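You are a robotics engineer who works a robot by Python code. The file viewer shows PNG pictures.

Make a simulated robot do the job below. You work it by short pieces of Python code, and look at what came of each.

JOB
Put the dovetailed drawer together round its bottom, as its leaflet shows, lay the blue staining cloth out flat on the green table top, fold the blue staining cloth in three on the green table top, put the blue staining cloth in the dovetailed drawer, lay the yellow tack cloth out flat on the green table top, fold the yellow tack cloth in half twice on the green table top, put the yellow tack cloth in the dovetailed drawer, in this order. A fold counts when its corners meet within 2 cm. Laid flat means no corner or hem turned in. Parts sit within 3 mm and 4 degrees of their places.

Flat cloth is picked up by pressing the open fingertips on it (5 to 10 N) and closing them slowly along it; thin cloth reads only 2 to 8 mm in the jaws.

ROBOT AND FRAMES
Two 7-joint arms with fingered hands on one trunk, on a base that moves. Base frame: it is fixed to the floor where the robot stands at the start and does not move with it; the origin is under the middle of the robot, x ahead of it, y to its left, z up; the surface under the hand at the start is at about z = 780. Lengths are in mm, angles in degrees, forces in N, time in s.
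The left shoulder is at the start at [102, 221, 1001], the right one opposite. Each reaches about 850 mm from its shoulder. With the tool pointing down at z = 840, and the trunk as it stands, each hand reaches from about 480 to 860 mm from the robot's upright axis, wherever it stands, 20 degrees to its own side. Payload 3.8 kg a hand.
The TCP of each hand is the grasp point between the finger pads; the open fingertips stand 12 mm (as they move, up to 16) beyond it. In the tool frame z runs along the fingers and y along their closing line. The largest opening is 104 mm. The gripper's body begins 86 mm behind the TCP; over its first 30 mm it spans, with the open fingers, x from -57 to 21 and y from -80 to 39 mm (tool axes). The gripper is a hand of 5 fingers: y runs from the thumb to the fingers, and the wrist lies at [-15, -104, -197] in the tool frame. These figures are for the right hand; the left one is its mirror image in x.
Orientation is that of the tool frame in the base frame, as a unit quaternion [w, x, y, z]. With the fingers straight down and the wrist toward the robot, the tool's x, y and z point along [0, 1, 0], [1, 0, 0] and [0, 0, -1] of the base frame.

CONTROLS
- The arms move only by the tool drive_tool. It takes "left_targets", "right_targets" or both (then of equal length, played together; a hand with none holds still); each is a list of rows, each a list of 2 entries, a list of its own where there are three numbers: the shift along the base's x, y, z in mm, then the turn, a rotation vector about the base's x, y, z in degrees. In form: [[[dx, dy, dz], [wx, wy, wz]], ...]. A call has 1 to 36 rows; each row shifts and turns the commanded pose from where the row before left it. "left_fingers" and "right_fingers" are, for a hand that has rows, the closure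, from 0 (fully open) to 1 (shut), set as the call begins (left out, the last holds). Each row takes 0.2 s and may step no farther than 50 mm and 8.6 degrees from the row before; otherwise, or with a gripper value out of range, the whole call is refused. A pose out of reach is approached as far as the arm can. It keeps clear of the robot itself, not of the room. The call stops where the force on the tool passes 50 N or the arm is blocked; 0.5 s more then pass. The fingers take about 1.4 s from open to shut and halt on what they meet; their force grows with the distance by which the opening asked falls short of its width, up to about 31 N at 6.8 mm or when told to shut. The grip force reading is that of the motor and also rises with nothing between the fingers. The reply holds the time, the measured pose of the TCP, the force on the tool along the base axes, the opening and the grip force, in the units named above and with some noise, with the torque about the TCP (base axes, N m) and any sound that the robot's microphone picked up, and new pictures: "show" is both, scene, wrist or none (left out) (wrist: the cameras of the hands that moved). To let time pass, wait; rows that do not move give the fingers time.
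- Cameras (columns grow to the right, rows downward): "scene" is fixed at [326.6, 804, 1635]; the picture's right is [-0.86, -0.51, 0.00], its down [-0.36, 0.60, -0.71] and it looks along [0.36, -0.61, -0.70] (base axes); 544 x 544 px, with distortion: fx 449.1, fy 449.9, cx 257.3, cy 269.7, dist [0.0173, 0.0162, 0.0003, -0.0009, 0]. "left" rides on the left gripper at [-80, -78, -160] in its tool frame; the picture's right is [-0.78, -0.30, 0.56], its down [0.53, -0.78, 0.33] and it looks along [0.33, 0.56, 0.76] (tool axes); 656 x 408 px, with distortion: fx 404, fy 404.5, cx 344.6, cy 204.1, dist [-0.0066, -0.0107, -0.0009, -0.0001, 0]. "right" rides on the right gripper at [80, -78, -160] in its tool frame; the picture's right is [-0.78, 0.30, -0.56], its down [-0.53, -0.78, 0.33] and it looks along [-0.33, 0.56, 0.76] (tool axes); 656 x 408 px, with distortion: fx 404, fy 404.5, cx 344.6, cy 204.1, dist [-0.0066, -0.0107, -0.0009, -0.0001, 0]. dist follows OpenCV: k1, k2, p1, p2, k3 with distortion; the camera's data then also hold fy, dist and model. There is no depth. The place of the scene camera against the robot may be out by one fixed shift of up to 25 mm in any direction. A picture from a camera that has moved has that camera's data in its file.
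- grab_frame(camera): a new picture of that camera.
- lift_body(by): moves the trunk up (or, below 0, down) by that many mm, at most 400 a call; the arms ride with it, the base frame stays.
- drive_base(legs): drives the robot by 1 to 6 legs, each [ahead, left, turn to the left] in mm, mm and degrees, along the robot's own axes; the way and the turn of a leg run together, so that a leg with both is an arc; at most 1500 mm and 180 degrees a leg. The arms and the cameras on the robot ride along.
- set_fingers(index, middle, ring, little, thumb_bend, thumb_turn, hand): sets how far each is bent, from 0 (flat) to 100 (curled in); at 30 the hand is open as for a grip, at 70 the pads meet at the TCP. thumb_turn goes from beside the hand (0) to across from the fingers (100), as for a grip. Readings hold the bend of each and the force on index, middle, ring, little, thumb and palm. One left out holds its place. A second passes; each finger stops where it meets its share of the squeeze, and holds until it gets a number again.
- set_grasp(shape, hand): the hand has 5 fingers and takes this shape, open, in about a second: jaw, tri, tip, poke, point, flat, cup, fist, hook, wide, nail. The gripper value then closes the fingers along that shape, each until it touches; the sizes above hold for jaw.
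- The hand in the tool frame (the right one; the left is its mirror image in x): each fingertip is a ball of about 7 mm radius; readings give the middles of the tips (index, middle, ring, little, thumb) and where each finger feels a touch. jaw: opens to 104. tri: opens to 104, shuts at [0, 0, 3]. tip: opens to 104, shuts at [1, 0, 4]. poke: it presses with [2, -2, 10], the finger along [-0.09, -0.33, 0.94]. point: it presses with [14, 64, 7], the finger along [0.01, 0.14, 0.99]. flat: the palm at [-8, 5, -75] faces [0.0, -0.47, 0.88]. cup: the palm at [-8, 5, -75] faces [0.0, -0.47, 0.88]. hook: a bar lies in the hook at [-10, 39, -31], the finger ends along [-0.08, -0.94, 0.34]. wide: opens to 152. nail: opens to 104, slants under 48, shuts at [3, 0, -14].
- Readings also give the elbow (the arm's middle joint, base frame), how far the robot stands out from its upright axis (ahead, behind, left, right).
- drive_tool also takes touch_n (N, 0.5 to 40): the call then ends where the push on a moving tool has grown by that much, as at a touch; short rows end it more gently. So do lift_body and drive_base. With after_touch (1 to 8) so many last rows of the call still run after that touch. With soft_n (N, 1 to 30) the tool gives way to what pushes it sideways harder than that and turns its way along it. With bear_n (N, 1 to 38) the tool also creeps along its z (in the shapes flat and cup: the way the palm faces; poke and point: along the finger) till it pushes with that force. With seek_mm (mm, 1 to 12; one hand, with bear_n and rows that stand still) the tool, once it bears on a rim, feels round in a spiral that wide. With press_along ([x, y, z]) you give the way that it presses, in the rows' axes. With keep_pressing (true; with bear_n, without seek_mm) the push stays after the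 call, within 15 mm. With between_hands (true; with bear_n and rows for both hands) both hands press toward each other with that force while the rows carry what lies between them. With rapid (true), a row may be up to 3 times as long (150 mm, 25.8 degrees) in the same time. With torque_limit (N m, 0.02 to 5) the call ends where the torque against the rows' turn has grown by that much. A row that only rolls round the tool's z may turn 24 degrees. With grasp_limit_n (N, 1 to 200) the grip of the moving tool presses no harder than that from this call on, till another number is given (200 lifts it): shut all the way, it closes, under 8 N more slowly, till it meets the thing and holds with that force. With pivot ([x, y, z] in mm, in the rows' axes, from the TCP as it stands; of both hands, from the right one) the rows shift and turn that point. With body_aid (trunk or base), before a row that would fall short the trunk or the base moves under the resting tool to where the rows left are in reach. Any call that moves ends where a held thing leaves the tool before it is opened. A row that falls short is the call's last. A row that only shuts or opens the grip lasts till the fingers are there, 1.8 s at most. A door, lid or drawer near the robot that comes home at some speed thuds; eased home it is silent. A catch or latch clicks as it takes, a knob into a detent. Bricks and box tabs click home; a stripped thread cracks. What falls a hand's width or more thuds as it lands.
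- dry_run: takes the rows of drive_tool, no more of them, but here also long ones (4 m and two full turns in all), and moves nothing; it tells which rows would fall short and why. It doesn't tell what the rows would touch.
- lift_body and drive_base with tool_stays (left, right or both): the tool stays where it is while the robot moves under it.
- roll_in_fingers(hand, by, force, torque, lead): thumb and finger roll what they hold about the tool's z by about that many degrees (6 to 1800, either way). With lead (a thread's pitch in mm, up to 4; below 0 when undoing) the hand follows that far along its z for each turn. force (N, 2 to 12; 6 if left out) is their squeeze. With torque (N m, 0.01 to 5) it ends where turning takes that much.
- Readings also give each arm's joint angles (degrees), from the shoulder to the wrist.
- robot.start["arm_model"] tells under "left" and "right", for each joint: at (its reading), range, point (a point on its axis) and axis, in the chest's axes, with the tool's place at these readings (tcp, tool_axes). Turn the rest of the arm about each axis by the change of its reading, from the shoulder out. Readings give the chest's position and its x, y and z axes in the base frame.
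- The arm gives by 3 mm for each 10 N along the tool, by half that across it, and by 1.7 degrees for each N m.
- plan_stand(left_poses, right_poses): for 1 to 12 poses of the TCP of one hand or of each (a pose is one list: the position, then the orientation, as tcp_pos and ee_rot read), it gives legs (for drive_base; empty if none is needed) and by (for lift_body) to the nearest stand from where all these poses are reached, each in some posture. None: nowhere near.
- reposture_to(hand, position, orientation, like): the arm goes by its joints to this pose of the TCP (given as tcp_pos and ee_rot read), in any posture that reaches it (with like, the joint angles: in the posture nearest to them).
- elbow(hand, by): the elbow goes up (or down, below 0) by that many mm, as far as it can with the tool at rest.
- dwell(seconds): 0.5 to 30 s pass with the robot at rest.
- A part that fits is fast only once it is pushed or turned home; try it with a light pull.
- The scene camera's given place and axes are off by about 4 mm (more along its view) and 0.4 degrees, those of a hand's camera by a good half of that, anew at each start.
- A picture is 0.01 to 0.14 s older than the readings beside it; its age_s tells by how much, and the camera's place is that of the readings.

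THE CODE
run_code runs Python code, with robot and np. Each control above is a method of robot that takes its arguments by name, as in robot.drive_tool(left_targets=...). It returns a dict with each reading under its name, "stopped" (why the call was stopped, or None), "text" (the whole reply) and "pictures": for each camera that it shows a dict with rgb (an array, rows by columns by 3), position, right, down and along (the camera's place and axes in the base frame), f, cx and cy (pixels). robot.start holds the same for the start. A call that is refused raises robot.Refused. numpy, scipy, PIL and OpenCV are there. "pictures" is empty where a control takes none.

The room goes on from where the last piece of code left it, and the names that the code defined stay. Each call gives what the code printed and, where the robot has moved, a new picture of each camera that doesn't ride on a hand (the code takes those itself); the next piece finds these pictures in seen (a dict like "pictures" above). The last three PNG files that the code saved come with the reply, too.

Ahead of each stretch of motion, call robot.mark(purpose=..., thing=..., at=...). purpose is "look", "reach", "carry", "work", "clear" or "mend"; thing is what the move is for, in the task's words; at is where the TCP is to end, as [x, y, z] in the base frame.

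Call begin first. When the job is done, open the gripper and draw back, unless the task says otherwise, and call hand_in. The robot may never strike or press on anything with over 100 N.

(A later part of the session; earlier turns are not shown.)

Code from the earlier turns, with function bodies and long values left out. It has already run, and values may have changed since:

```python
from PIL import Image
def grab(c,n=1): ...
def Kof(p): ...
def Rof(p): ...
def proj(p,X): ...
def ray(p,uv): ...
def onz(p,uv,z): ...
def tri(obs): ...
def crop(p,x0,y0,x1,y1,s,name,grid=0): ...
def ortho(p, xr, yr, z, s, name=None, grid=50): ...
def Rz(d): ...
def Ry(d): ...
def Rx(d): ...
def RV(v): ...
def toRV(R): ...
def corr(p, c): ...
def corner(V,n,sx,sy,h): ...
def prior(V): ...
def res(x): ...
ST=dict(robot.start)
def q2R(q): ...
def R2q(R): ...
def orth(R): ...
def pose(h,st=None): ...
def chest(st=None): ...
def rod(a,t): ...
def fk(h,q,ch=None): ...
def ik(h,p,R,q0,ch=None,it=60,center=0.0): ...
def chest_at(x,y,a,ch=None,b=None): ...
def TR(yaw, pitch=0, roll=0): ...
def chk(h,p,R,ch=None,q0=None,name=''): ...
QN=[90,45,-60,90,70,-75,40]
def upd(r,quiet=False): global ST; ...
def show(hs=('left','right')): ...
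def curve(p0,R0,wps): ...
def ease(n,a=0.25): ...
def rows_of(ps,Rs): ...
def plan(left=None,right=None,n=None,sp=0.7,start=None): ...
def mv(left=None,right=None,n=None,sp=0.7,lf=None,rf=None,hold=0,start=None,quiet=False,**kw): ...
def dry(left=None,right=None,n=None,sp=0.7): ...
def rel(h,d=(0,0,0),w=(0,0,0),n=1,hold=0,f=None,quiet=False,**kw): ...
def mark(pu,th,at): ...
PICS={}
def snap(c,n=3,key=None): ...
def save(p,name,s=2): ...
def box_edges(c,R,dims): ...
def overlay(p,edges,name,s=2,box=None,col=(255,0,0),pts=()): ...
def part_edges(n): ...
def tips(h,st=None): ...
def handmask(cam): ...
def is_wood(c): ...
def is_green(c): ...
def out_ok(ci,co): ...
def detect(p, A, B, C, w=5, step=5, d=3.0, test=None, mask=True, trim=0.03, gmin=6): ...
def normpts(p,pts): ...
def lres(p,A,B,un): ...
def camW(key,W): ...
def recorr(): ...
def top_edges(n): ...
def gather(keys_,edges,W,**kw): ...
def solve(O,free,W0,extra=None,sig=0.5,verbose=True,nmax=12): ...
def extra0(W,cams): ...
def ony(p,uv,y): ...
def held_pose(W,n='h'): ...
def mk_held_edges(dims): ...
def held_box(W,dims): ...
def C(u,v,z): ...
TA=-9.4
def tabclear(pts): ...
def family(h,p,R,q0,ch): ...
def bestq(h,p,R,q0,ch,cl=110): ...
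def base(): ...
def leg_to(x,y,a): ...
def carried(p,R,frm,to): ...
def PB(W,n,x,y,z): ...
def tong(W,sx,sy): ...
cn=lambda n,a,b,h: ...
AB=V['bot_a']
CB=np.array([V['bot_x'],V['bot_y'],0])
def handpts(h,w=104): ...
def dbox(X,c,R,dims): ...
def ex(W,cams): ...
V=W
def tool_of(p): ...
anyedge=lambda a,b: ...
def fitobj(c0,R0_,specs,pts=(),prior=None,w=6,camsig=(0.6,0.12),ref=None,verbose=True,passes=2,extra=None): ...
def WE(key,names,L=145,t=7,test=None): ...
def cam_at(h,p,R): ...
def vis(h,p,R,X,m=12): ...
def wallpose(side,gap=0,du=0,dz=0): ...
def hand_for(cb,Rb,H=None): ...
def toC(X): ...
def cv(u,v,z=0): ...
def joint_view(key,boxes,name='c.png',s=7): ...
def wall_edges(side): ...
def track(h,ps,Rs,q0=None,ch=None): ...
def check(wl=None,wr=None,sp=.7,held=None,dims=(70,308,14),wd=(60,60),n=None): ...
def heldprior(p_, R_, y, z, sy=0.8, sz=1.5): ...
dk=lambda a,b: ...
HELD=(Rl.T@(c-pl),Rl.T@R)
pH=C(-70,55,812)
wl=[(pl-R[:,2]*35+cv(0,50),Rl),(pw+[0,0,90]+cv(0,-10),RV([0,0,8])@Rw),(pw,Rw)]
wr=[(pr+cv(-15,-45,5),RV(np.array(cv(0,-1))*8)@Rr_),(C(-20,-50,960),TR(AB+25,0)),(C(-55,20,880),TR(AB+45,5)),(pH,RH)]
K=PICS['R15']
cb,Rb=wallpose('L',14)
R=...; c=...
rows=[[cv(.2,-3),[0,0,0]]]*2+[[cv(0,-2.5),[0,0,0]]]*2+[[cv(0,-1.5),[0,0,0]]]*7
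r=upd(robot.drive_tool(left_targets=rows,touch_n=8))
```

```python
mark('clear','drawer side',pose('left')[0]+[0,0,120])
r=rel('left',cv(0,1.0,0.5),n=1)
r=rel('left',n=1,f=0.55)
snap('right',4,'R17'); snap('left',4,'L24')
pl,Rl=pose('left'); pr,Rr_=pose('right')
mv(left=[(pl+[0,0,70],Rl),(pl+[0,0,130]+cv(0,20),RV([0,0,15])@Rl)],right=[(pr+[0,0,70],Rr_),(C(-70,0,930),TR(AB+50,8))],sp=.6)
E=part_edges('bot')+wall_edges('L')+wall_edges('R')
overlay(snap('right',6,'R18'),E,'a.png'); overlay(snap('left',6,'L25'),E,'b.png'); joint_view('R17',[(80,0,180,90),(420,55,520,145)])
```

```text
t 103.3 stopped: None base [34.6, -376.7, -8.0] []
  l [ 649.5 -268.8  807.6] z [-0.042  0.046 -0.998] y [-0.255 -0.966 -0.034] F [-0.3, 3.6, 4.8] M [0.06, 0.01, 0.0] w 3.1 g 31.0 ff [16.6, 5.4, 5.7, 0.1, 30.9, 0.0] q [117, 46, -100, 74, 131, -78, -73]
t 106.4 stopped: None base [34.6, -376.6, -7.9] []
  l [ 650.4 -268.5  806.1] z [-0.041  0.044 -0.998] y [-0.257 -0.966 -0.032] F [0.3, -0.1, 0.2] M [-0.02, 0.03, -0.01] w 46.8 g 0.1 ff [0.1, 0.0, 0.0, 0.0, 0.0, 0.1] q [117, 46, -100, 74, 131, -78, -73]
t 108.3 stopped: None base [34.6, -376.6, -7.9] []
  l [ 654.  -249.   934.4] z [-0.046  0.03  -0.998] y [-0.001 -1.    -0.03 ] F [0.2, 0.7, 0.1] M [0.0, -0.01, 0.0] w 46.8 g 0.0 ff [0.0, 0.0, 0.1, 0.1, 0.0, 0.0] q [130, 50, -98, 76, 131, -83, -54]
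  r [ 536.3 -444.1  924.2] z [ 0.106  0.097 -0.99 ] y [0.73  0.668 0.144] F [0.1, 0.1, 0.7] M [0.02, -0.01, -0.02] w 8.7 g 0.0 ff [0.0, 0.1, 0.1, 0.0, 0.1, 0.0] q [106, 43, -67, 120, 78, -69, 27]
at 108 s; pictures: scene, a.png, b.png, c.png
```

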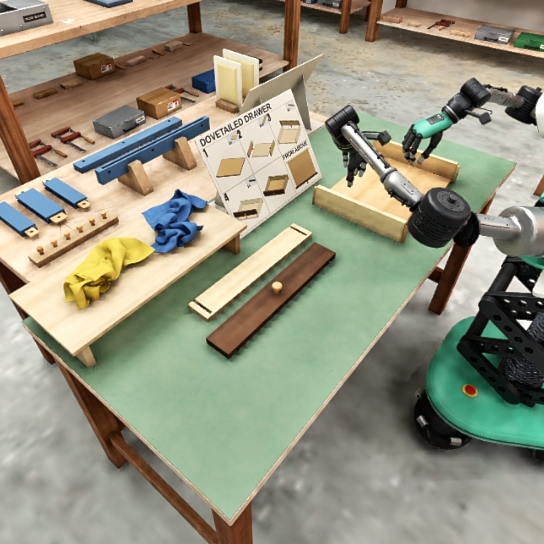

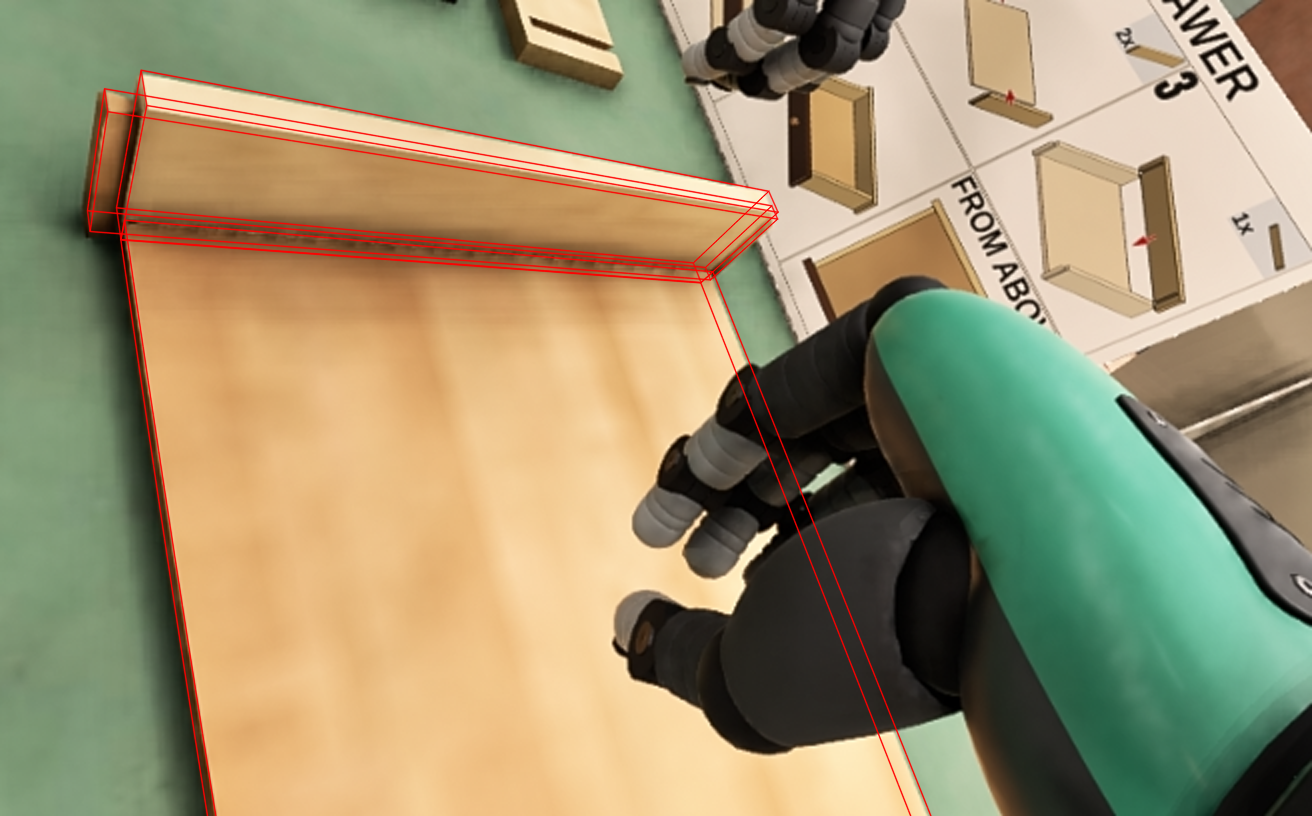

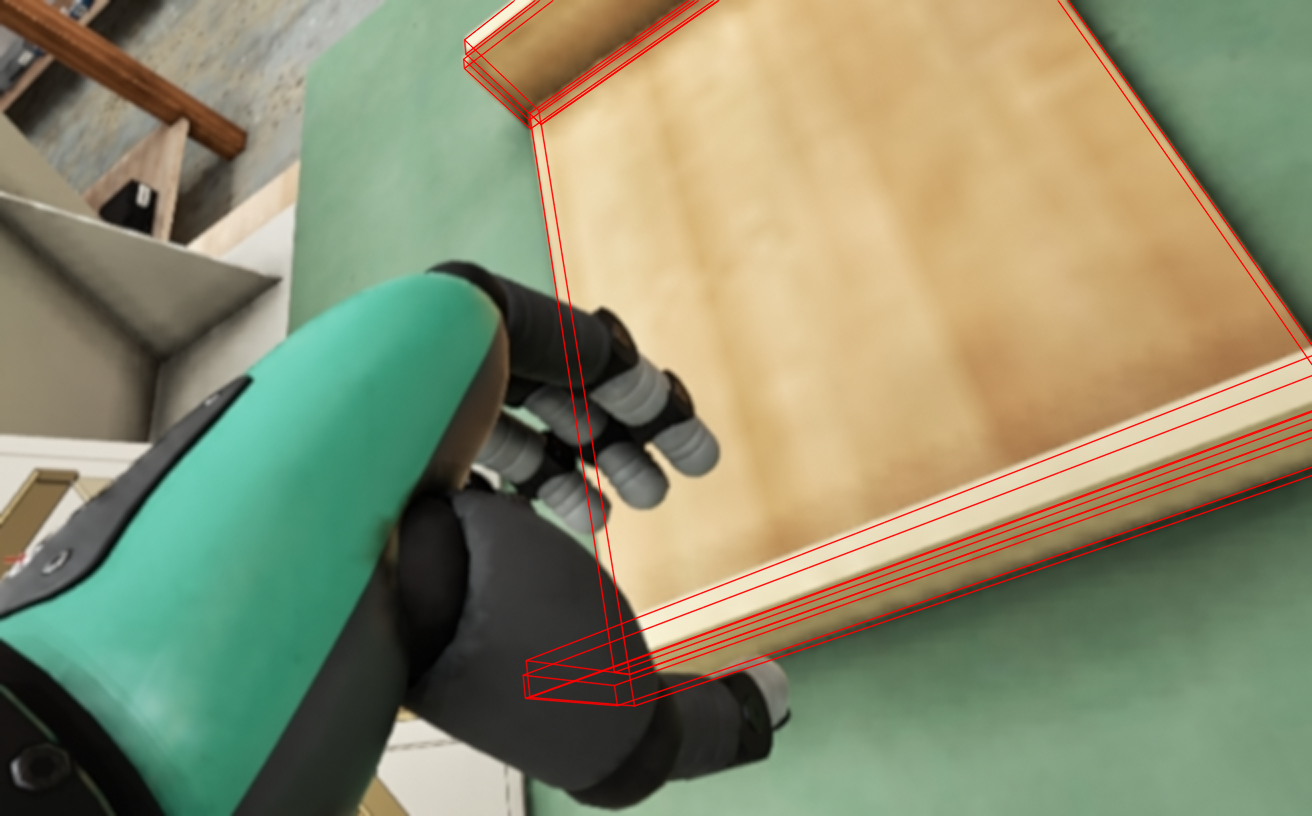

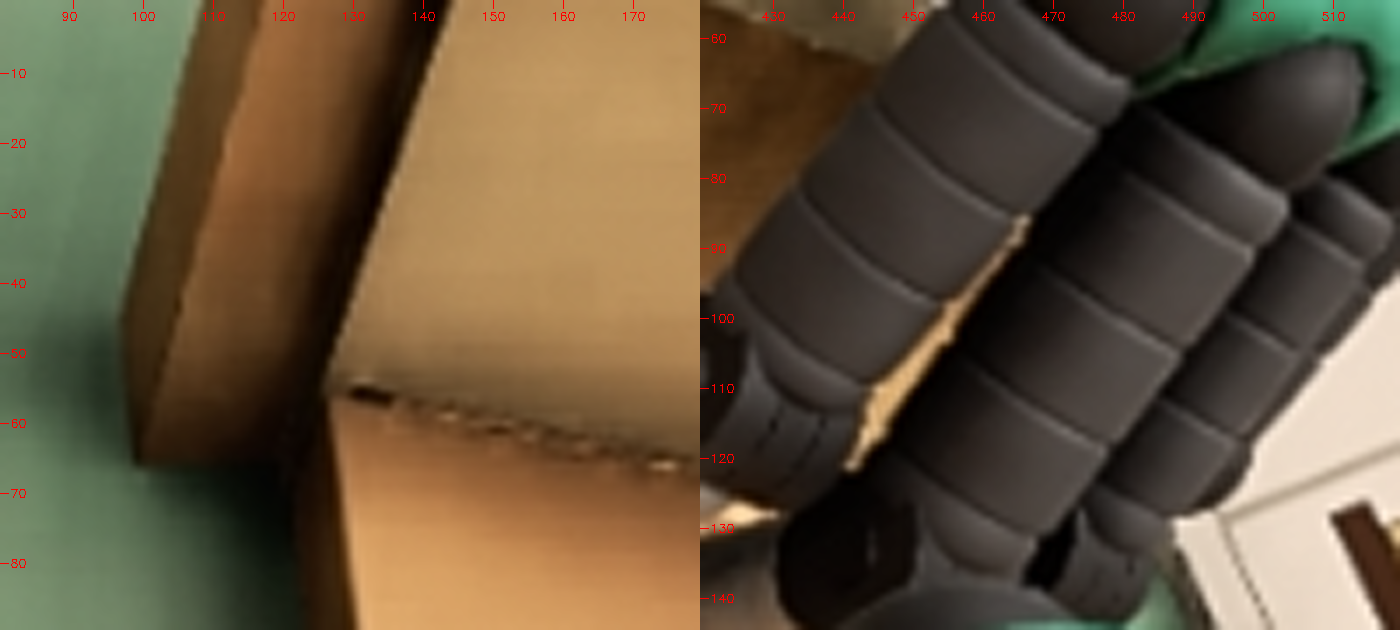

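```python
S3=snap('scene',6,'S3')
a=crop(S3,190,200,270,280,8,'a.png',10); b=crop(PICS['L0'],360,0,440,80,8,'a.png',10); c_=crop(S3,40,320,120,400,8,'a.png',10); d=crop(PICS['L2'],0,70,160,230,4,'a.png',10)
Image.fromarray(np.vstack([np.hstack([a,b]),np.hstack([c_,d])])).save('a.png')
crop(S3,0,165,260,380,5,'b.png',10);
```

```text
at 108 s; pictures: a.png, b.png
```

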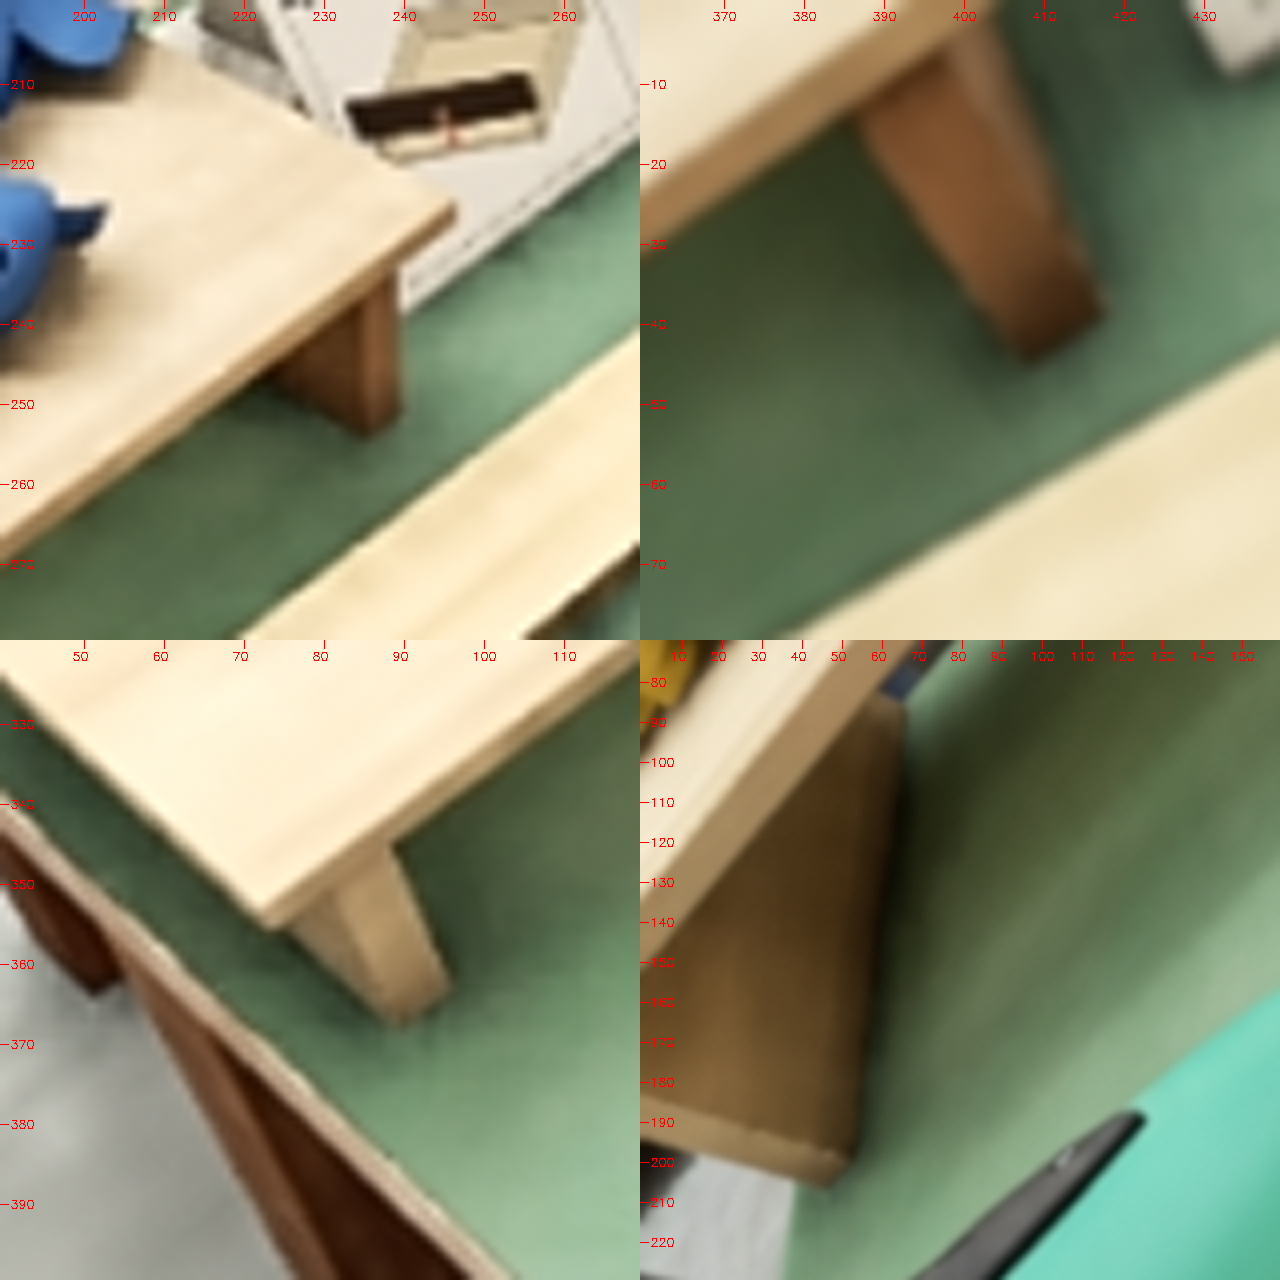

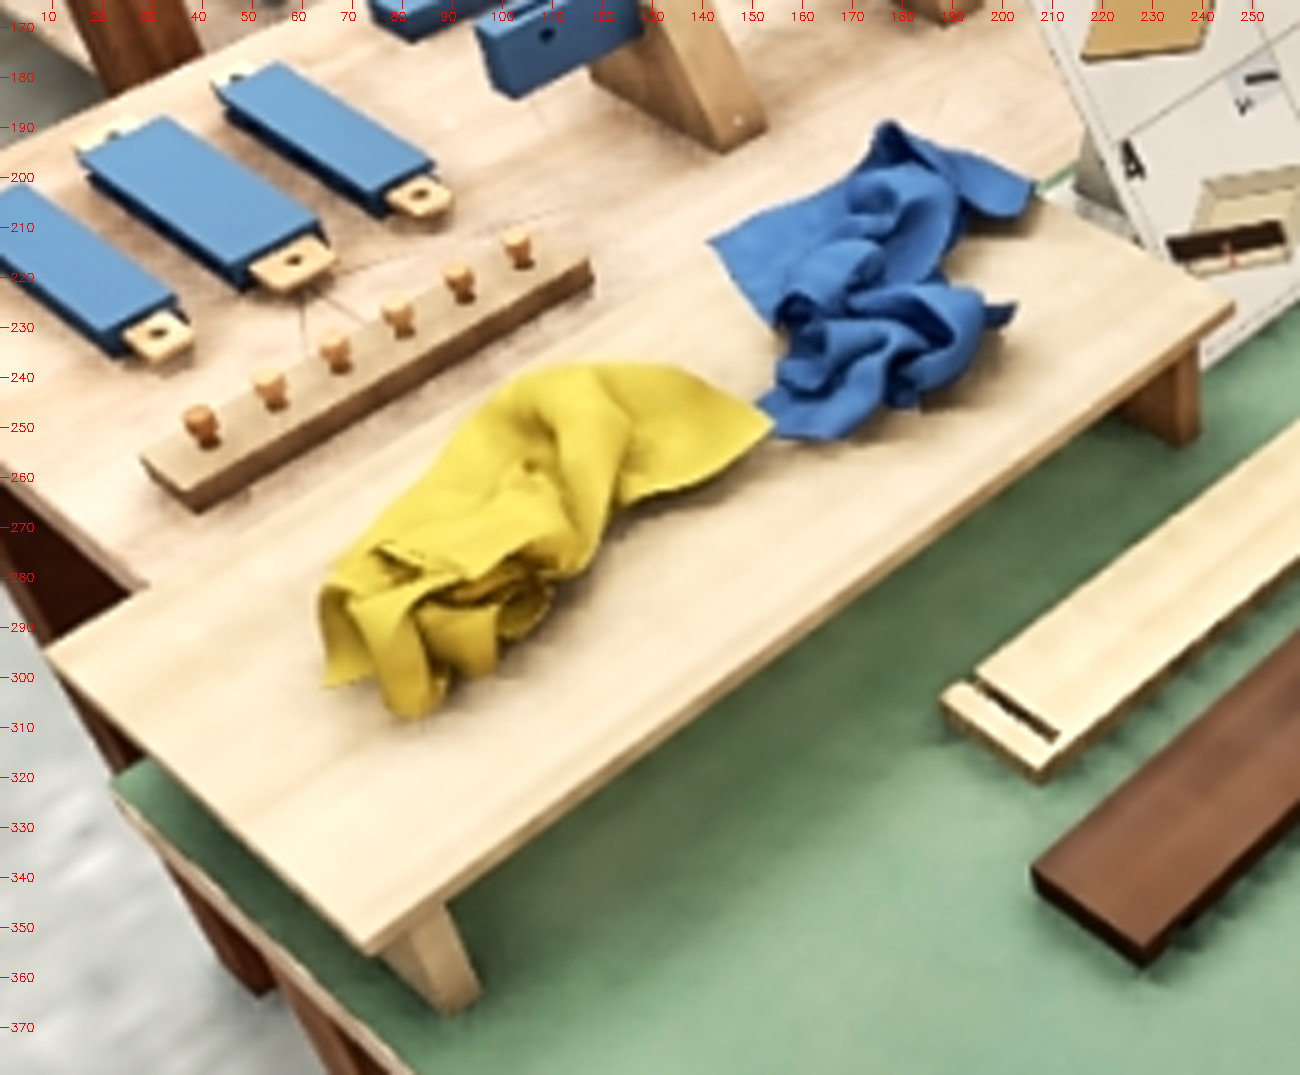

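```python
def toT(X): return np.atleast_2d(X)@Rz(TA)
def T(u,v,z): return Rz(TA)@np.array([u,v,z],float)
L0_=PICS['L0']; L1_=PICS['L1']
print('leg R feet',toT(onz(S3,[(235,254.5),(239.8,251.5)],780)).round(0),toT(onz(L0_,[(408,45.5),(418,39)],780)).round(0))
print('leg L feet',toT(onz(S3,[(89,368),(96,364)],780)).round(0))
X,e=tri([(S3,(72.5,353)),(L1_,(17,217))]); print('shelf near-left top',toT(X).round(0),e)
X,e=tri([(S3,(8.7,294.5)),(L0_,(157.5,78))]); print('shelf far-left top',toT(X).round(0),e); zs=X[2]
for z in (zs,): print('corners',toT(onz(S3,[(72.5,353),(246.5,224.7),(8.7,294.5),(206,202)],z)).round(0))
print('edge in L0',toT(onz(L0_,[(360,22),(390,3)],zs)).round(0))
print('leaflet feet',toT(onz(S3,[(321.8,176.5),(241,238)],780)).round(0),toT(onz(L0_,[(433,9.5)],780)).round(0))
X,e=tri([(S3,(290.5,89.5)),(PICS['R0'],(556.5,50))]); print('leaflet top right',toT(X).round(0),e)
print('table corners',toT(onz(S3,[(230,522),(23,322),(515.5,163),(352,110)],780)).round(0))
print('back',toT([V['back_x'],V['back_y'],0]).round(0),'front',toT([V['front_x'],V['front_y'],0]).round(0),'drawer',toT(CB).round(0),'base',toT(base()).round(0))
```

```text
leg R feet [[844. 189. 780.]
 [842. 171. 780.]] [[842. 188. 780.]
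 [842. 171. 780.]]
leg L feet [[843. 669. 780.]
 [840. 653. 780.]]
shelf near-left top [[833. 688. 867.]] [array([-0.2, -0.5]), array([0.4, 0.9])]
shelf far-left top [[1081.  688.  869.]] [array([0., 0.]), array([-0., -0.])]
corners [[ 831.  689.  869.]
 [ 832.  151.  869.]
 [1081.  688.  869.]
 [ 989.  147.  869.]]
edge in L0 [[833. 220. 869.]
 [829. 174. 869.]]
leaflet feet [[ 881. -295.  780.]
 [ 878.  125.  780.]] [[878. 136. 780.]]
leaflet top right [[1024. -287. 1043.]] [array([ 0. , -0.4]), array([-1. ,  0.4])]
table corners [[ 397.  696.  780.]
 [1074.  693.  780.]
 [ 405. -795.  780.]
 [1070. -798.  780.]]
back [[764. 199.   0.]] front [[659. 239.   0.]] drawer [[ 670. -348.    0.]] base [[  96. -366.   -8.]]
at 108 s; pictures: none, as the robot has not moved
```

```python
gb=np.array([V['back_x'],V['back_y'],793.3])+Rz(V['back_a'])@[0,-2,0]; Rgb=TR(V['back_a'])
ch=chest()
qb=chk('left',gb,Rgb,ch,QN,'pick back'); chk('left',gb+T(-30,0,100),Rgb,ch,QN,'above')
gf=np.array([V['front_x'],V['front_y'],795]); chk('left',gf,TR(V['front_a']),ch,QN,'pick front')
Rf=Rz(AB)@np.array([[0,0,1],[-1,0,0],[0,-1,0.]])
chk('left',C(146,0,900),Rf,ch,[100,20,-85,85,35,-75,-105],'flip high'); chk('left',C(146,0,855),Rf,ch,[100,20,-85,85,35,-75,-105],'flip low')
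pl,Rl=pose('left')
wl=[(T(700,40,960),TR(TA-35)),(gb+T(-20,0,110),Rgb),(gb+T(-14,0,70),Rgb)]
tj=check(wl,None,.7); dry(wl+[(gb,Rgb)])
```

```text
pick back     l err 0 0.0 margin 49 q [ 89.  60. -52.  51.  80. -63. -18.] elbow [364.  42. 952.]
above         l err 0 0.0 margin 40 q [ 98.  65. -52.  58.  79. -75. -14.] elbow [348.  59. 984.]
pick front    l err 0 0.0 margin 58 q [ 75.  84. -52.  73.  96. -57. -17.] elbow [264. 104. 979.]
flip high     l err 0 0.0 margin 38 q [ 108.   19.  -86.   91.   37.  -77. -104.] elbow [ 462. -144.  987.]
flip low      l err 0 0.0 margin 40 q [ 102.   19.  -87.   91.   32.  -75. -102.] elbow [ 460. -144.  960.]
left rows 18 maxerr 0 min margin 30 elbow clear 258 end q [ 129.   65. -109.   55.  107.  -58.  -16.] [ 347.   56. 1035.]
hand-hand [143, 149, 159, 174, 196, 220, 246, 272, 300, 328, 358, 384, 407, 427, 441, 444, 442, 441, 439]
21 rows; every row is in reach
left fingertips at the last pose, as now bent (base frame): [[813.0, 59.0, 789.0], [816.0, 75.0, 789.0], [820.0, 92.0, 793.0], [824.0, 105.0, 805.0], [753.0, 76.0, 790.0]]
at 108 s; pictures: scene
```

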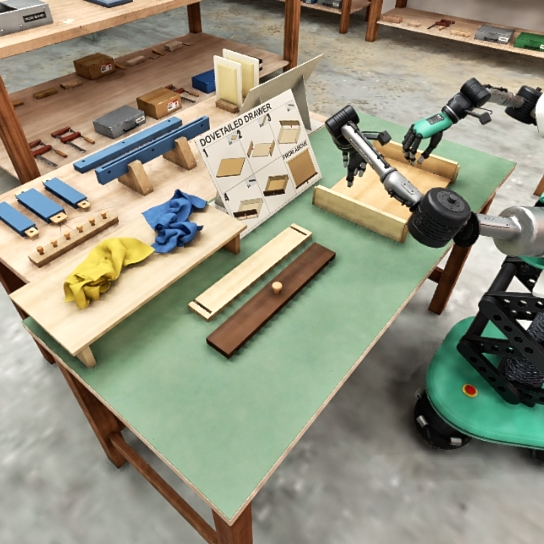

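```python
pr,Rr_=pose('right'); pV=C(55,-235,925); RVw=TR(AB-3,12)
print(vis('right',pV,RVw,[C(145,-192,850),C(145,-192,800),C(145,-211,920),C(145,0,850),C(145,-100,900)]))
wr=[(C(-10,-120,945),TR(AB+25,10)),(pV,RVw)]
r=dry(wl,wr)
mark('reach','drawer back',gb)
if 'every row' in r['text']:
    mv(wl,wr,lf=0.22,rf=0.5,hold=1)
    overlay(snap('left',4,'L26'),part_edges('back')+part_edges('front'),'a.png',pts=tips('left')); overlay(snap('right',6,'R19'),part_edges('bot')+wall_edges('R'),'b.png')
    W=solve(gather(['L26'],['back_near','back_far'],V,w=6),['back_x','back_a'],V,sig=1.); print(V['back_x'],V['back_a'])
```

```text
(array([ True,  True,  True, False,  True]), array([[244.14367709, 184.23779753],
       [215.48712581, 217.32076093],
       [322.51793299, 141.07938806],
       [-62.64314818,   2.02335109],
       [137.88598403,  49.51676821]]))
18 rows; every row is in reach
left fingertips at the last pose, as now bent (base frame): [[799.0, 61.0, 859.0], [802.0, 78.0, 859.0], [806.0, 94.0, 863.0], [811.0, 108.0, 875.0], [739.0, 78.0, 860.0]]
right fingertips at the last pose, as now bent (base frame): [[638.0, -690.0, 924.0], [635.0, -706.0, 924.0], [632.0, -722.0, 927.0], [628.0, -737.0, 940.0], [613.0, -691.0, 920.0]]
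t 112.9 stopped: None base [34.6, -376.6, -7.9] []
  l [770.3  72.2 865. ] z [ 0.001 -0.004 -1.   ] y [ 0.984 -0.179  0.002] F [-0.4, -0.3, -0.4] M [-0.01, -0.01, 0.02] w 79.6 g 0.2 ff [0.1, 0.0, 0.0, 0.0, 0.0, 0.1] q [127, 65, -106, 54, 106, -58, -16]
  r [ 624.2 -692.7  925.4] z [ 0.2   -0.039 -0.979] y [ 0.96  -0.191  0.204] F [-0.4, -0.2, 0.1] M [-0.01, -0.01, -0.02] w 49.0 g 0.0 ff [0.0, 0.0, 0.0, 0.1, 0.0, 0.0] q [106, 62, -69, 113, 57, -78, 53]
back_x=786.32±0.21 back_a=-10.52±0.14
L26:back_near n48 +0.3/0.1 | L26:back_far n68 -0.5/0.0
785.9462842888692 -10.412379347463917
at 113 s; pictures: scene, a.png, b.png
```

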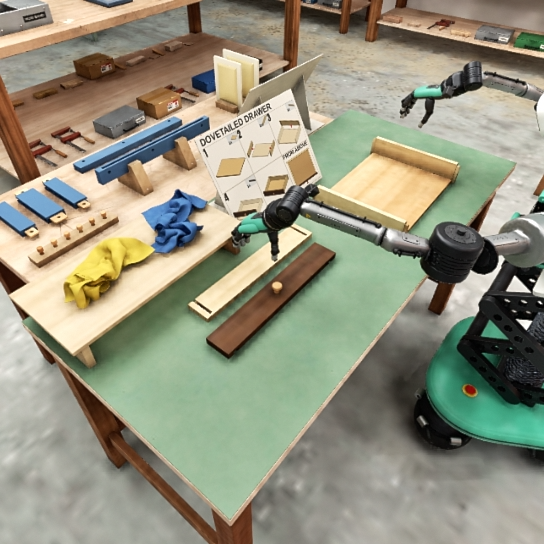

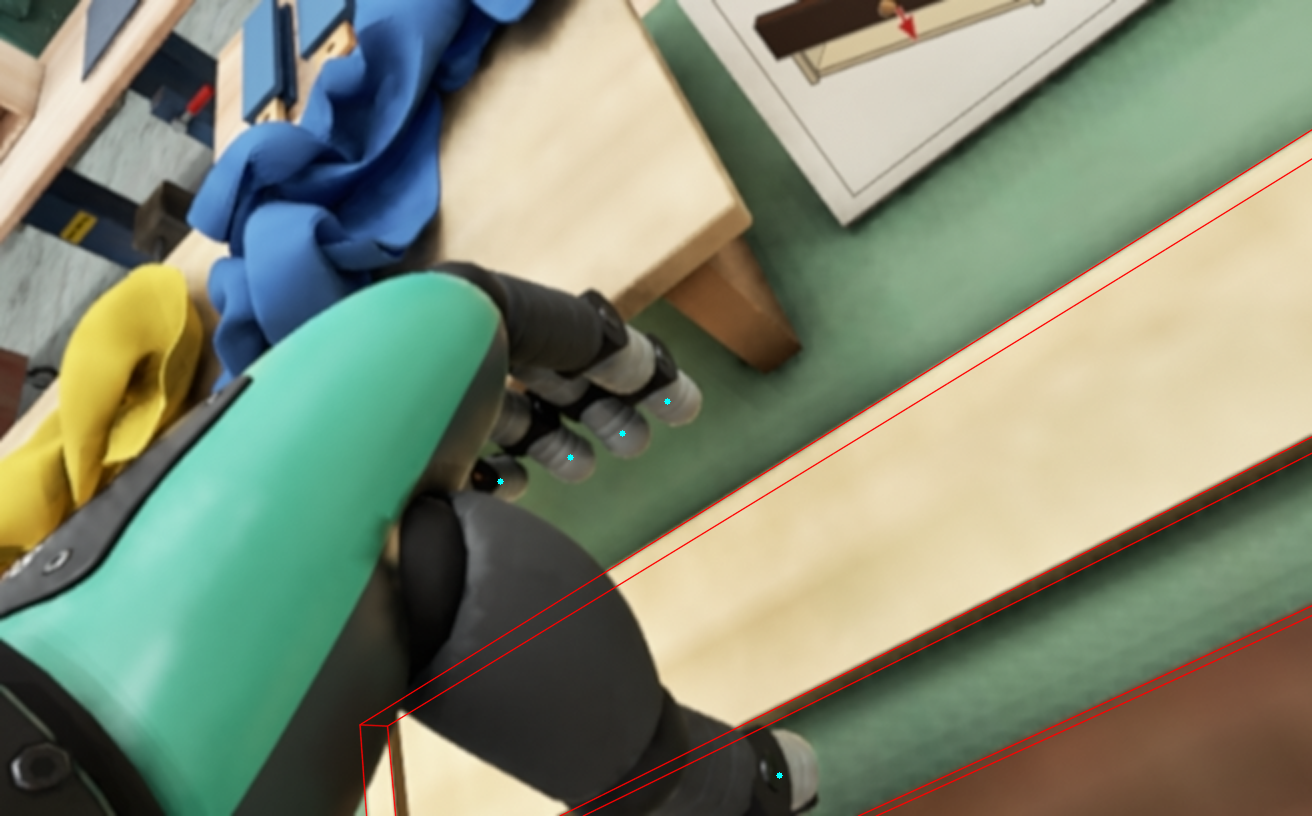

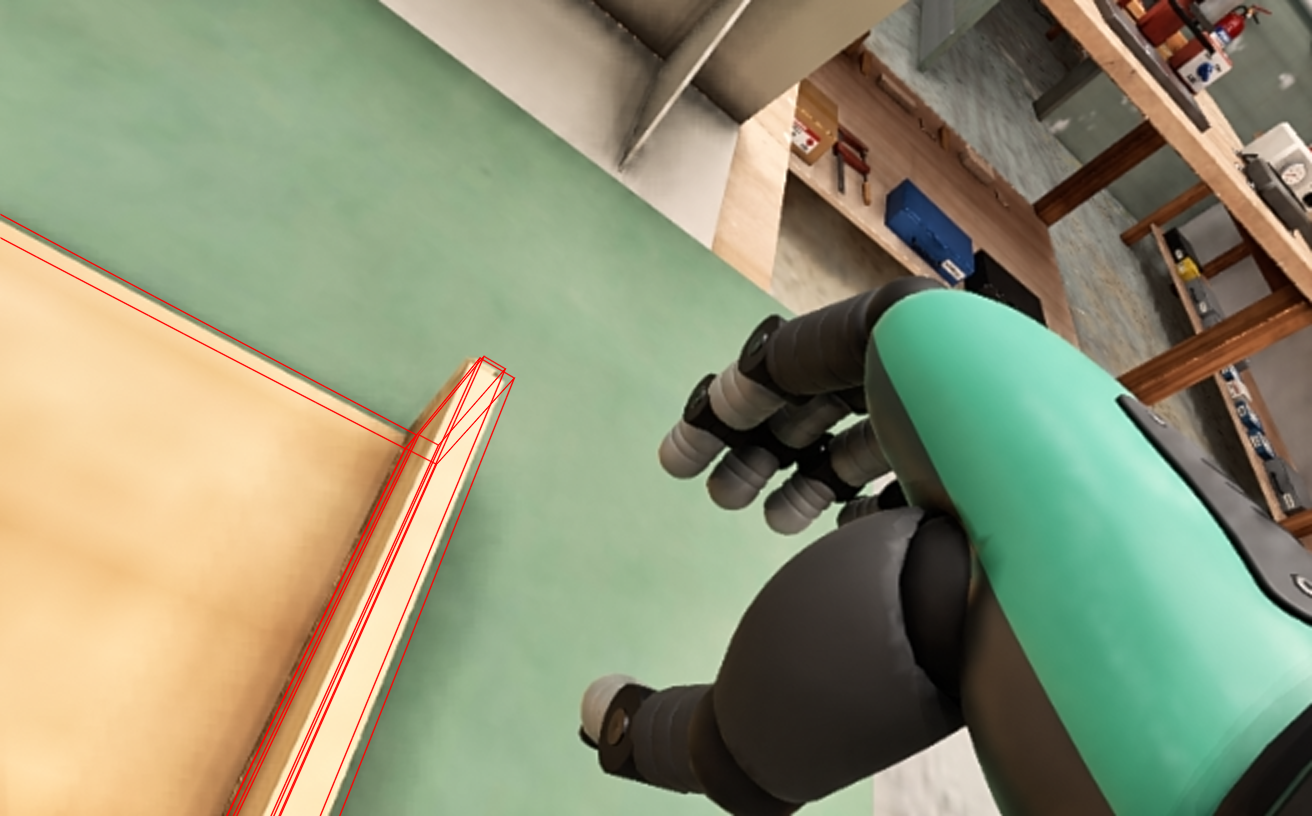

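```python
gb=np.array([V['back_x']+.3,V['back_y'],793.5])+Rz(V['back_a'])@[0,-2,0]
mv(left=[(gb+T(-6,0,42),Rgb),(gb+T(0,0,20),Rgb),(gb,Rgb)],n=10,touch_n=3)
if pose('left')[0][2]<796:
    r=rel('left',n=1,hold=1,f=1.0); print(ST.get('left_touch'))
    pl,Rl=pose('left'); Rb=Rz(V['back_a']); cb=np.array([V['back_x'],V['back_y'],787.]); HELD=(Rl.T@(cb-pl),Rl.T@Rb); print(HELD[0])
    snap('left',3,'L27')
    mark('carry','drawer back',C(146,0,860))
    mv(left=[(pl+T(-3,0,28),Rl),(pl+T(-45,0,90),Rl)],sp=.35,hold=1); print(ST.get('left_touch'))
    pl,Rl=pose('left'); overlay(snap('left',3,'L28'),box_edges(pl+Rl@HELD[0],Rl@HELD[1],(70,422,14)),'a.png')
```

```text
t 116.9 stopped: None base [34.6, -376.6, -7.9] []
  l [785.6  70.6 791.6] z [ 0.     0.003 -1.   ] y [ 0.984 -0.18  -0.   ] F [0.4, 0.0, 0.6] M [0.02, -0.04, -0.01] w 80.2 g 0.1 ff [0.0, 0.3, 0.0, 0.0, 0.0, 0.1] q [118, 62, -108, 50, 112, -50, -20]
t 118.2 stopped: None base [34.6, -376.6, -7.9] []
  l [785.4  70.4 791.9] z [-0.003  0.003 -1.   ] y [ 0.984 -0.18  -0.003] F [-0.7, 0.4, 0.6] M [-0.01, 0.03, -0.04] w 64.0 g 30.8 ff [10.1, 5.7, 2.9, 0.0, 19.6, 0.0] q [118, 62, -108, 50, 112, -50, -20]
[[-6.3, 34.9, 3.7], [10.2, 35.1, 3.4], [26.8, 34.3, 0.4], None, [0.0, -34.6, 2.5]]
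[1.38472431 0.31428673 4.90262013]
t 120.3 stopped: None base [34.6, -376.6, -7.9] []
  l [740.7  76.5 882. ] z [-0.001  0.002 -1.   ] y [ 0.984 -0.176 -0.002] F [0.0, 0.6, -2.9] M [-0.02, 0.0, 0.0] w 55.6 g 30.9 ff [17.1, 9.2, 4.4, 0.0, 30.6, 0.0] q [130, 72, -105, 64, 101, -62, -12]
[[-6.6, 35.7, 4.2], [11.5, 35.4, 3.8], [26.7, 35.2, -0.2], None, [-0.2, -34.7, 4.1]]
at 120 s; pictures: scene, a.png
```

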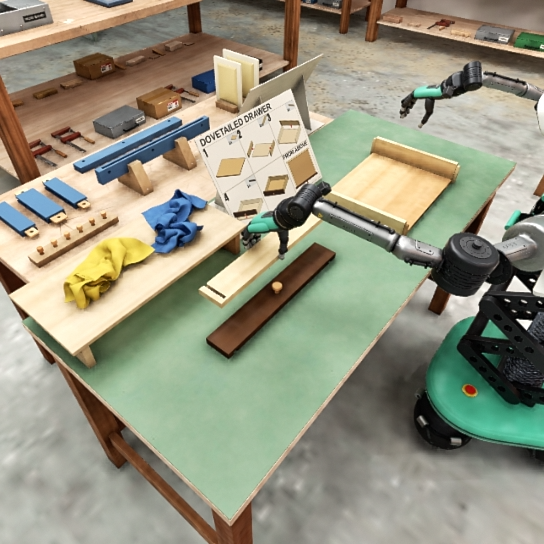

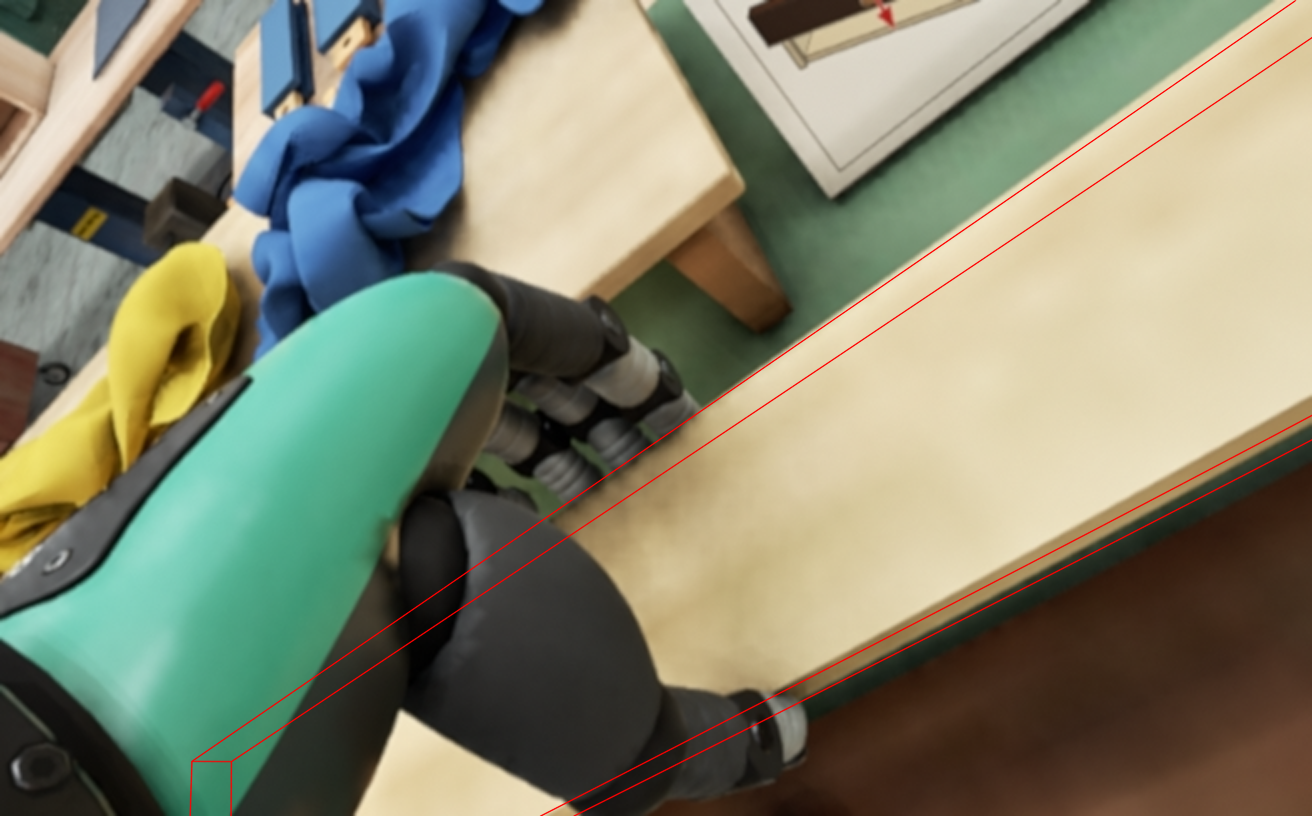

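```python
def obst():
    O={'shelf':(T(956,420,825),Rz(TA),(250,540,90)),'wallL':wallpose('L')+((70,308,14),),'wallR':wallpose('R')+((70,308,14),),
       'front':(np.array([V['front_x'],V['front_y'],803]),Rz(V['front_a']),(70,434,46)),
       'leaflet':(T(951,-80,911),Rz(TA)@Ry(28.8),(6,432,305)),'table':(T(736,-50,760),Rz(TA),(672,1492,40))}
    return O
def boxpts(c,R,dims): return np.concatenate([np.linspace(a,b,12) for a,b in box_edges(c,R,dims)])
def sweep(h,tj,dims,skip=()):
    O=obst(); Tq=track(h,*tj[h]); rep={k:[] for k in list(O)+['arm','other'] if k not in skip}; oth='right' if h=='left' else 'left'
    for i,(p_,R_) in enumerate(zip(*tj[h])):
        cc=p_+R_@HELD[0]; RR=R_@HELD[1]; X=np.r_[boxpts(cc,RR,dims),p_+handpts(h,70)@R_.T]
        for k,(c_,Rr_,d_) in O.items():
            if k in rep: rep[k].append(dbox(X,c_,Rr_,d_).min())
        pts=Tq[i][3]; rep['arm'].append(dbox(np.r_[np.linspace(pts[1],pts[3],6),np.linspace(pts[3],pts[5],8)],cc,RR,dims).min())
        rep['other'].append(dbox(tj[oth][0][i]+handpts(oth,50)@tj[oth][1][i].T,cc,RR,dims).min())
    for k,v in rep.items(): print(k,'min %.0f at %d'%(min(v),np.argmin(v)),end=' | ')
    print(); return Tq
def flipR(yaw,pit,roll): return TR(yaw,pit)@RV(np.array([0,.6,.8])*roll)
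cF=C(152+10,0,780+35+70+14); RbF=np.c_[[0,0,-1],cv(0,-1),cv(-1,0)]
pF,RF=hand_for(cF,RbF)
wl=[(T(650,160,985),flipR(TA,8,15)),(T(620,90,1030),flipR(TA,14,65)),(T(630,0,1030),flipR(TA,16,115)),(T(700,-120,985),flipR(TA,16,160)),(C(150,90,930),flipR(AB,16.26,178)),(pF,RF)]
tj=check(wl,None,.6); Tq=sweep('left',tj,(70,422,14)); print([t[0].round(0).tolist() for t in Tq[::8]]); dry(wl,sp=.8);
```

```text
left rows 53 maxerr 0 min margin 13 elbow clear 222 end q [ 125.   16. -108.   88.   51.  -64.  -93.] [ 454. -156. 1067.]
hand-hand [616, 614, 611, 607, 602, 598, 594, 589, 585, 582, 576, 571, 567, 563, 560, 554, 543, 532, 522, 512, 502, 493, 484, 476, 468, 456, 443, 431, 418, 407, 395, 384, 374, 364, 355, 346, 338, 331, 325, 317, 299, 282, 266, 252, 240, 228, 217, 202, 189, 177, 168, 160, 154, 150]
shelf min 71 at 0 | wallL min 17 at 52 | wallR min 17 at 52 | front min 44 at 0 | leaflet min 74 at 53 | table min 65 at 26 | arm min 207 at 0 | other min 73 at 53 | 
[[130.0, 72.0, -105.0, 65.0, 100.0, -61.0, -12.0], [143.0, 85.0, -99.0, 87.0, 91.0, -71.0, -12.0], [148.0, 90.0, -95.0, 106.0, 86.0, -76.0, -33.0], [148.0, 91.0, -95.0, 121.0, 82.0, -74.0, -58.0], [146.0, 84.0, -97.0, 131.0, 74.0, -73.0, -80.0], [137.0, 60.0, -105.0, 123.0, 58.0, -67.0, -93.0], [127.0, 25.0, -108.0, 94.0, 52.0, -64.0, -95.0]]
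40 rows; every row is in reach
left fingertips at the last pose, as now bent (base frame): [[770.0, -415.0, 878.0], [768.0, -432.0, 878.0], [762.0, -448.0, 878.0], [749.0, -461.0, 883.0], [769.0, -419.0, 956.0]]
at 120 s; pictures: scene
```

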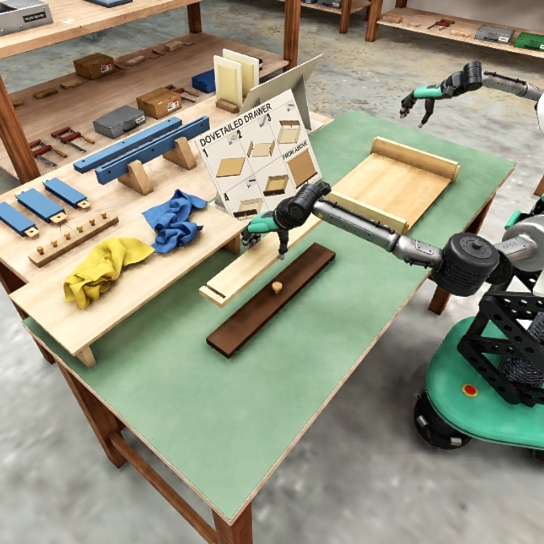

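```python
def ease(n,a=None):
    a=a or min(0.25,4/n)
    t=(np.arange(n)+.5)/n; v=np.minimum(1,np.minimum(t,1-t)/a+0.15); return np.r_[0,np.cumsum(v)]/v.sum()
cF=C(152+8,0,780+35+70+35); pF,RF=hand_for(cF,RbF)
wl=[(T(650,160,985),flipR(TA,8,30)),(T(620,80,1030),flipR(TA,14,75)),(T(635,-10,1030),flipR(TA,16,115)),(T(715,-140,995),flipR(TA,16,152)),(pF,RF)]
tj=check(wl,None,n=36); Tq=sweep('left',tj,(70,422,14)); r=dry(wl,n=36)
N=len(tj['left'][0])-1
if 'every row' in r['text'] and N<=40:
    mv(wl,n=36,hold=0); print(ST.get('left_touch'))
    pl,Rl=pose('left'); E=box_edges(pl+Rl@HELD[0],Rl@HELD[1],(70,422,14))+wall_edges('R')
    overlay(snap('left',4,'L29'),E,'a.png'); overlay(snap('right',6,'R20'),E,'b.png')
```

```text
left rows 36 maxerr 0 min margin 15 elbow clear 243 end q [ 128.   16. -109.   88.   54.  -64.  -94.] [ 449. -156. 1084.]
hand-hand [616, 613, 608, 600, 593, 588, 584, 581, 577, 572, 556, 541, 526, 512, 499, 487, 476, 464, 446, 429, 411, 394, 377, 359, 342, 325, 310, 297, 283, 267, 242, 218, 196, 178, 164, 149, 143]
shelf min 71 at 0 | wallL min 36 at 35 | wallR min 37 at 36 | front min 44 at 0 | leaflet min 86 at 36 | table min 65 at 18 | arm min 207 at 0 | other min 69 at 36 | 
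36 rows; every row is in reach
left fingertips at the last pose, as now bent (base frame): [[764.0, -466.0, 882.0], [762.0, -483.0, 882.0], [756.0, -499.0, 881.0], [742.0, -511.0, 885.0], [762.0, -471.0, 960.0]]
t 128.0 stopped: None base [34.6, -376.6, -7.9] []
  l [ 760.  -471.8  923.2] z [ 0.991 -0.137  0.001] y [ 0.001  0.005 -1.   ] F [-0.1, -0.1, -2.9] M [0.02, -0.01, 0.0] w 55.5 g 31.2 ff [16.5, 10.4, 4.9, 0.0, 28.9, 0.0] q [129, 16, -108, 88, 55, -65, -95]
[[-5.6, 35.6, 4.1], [11.0, 35.7, 3.8], [27.6, 35.5, -0.1], None, [1.4, -34.4, 3.0]]
at 128 s; pictures: scene, a.png, b.png
```

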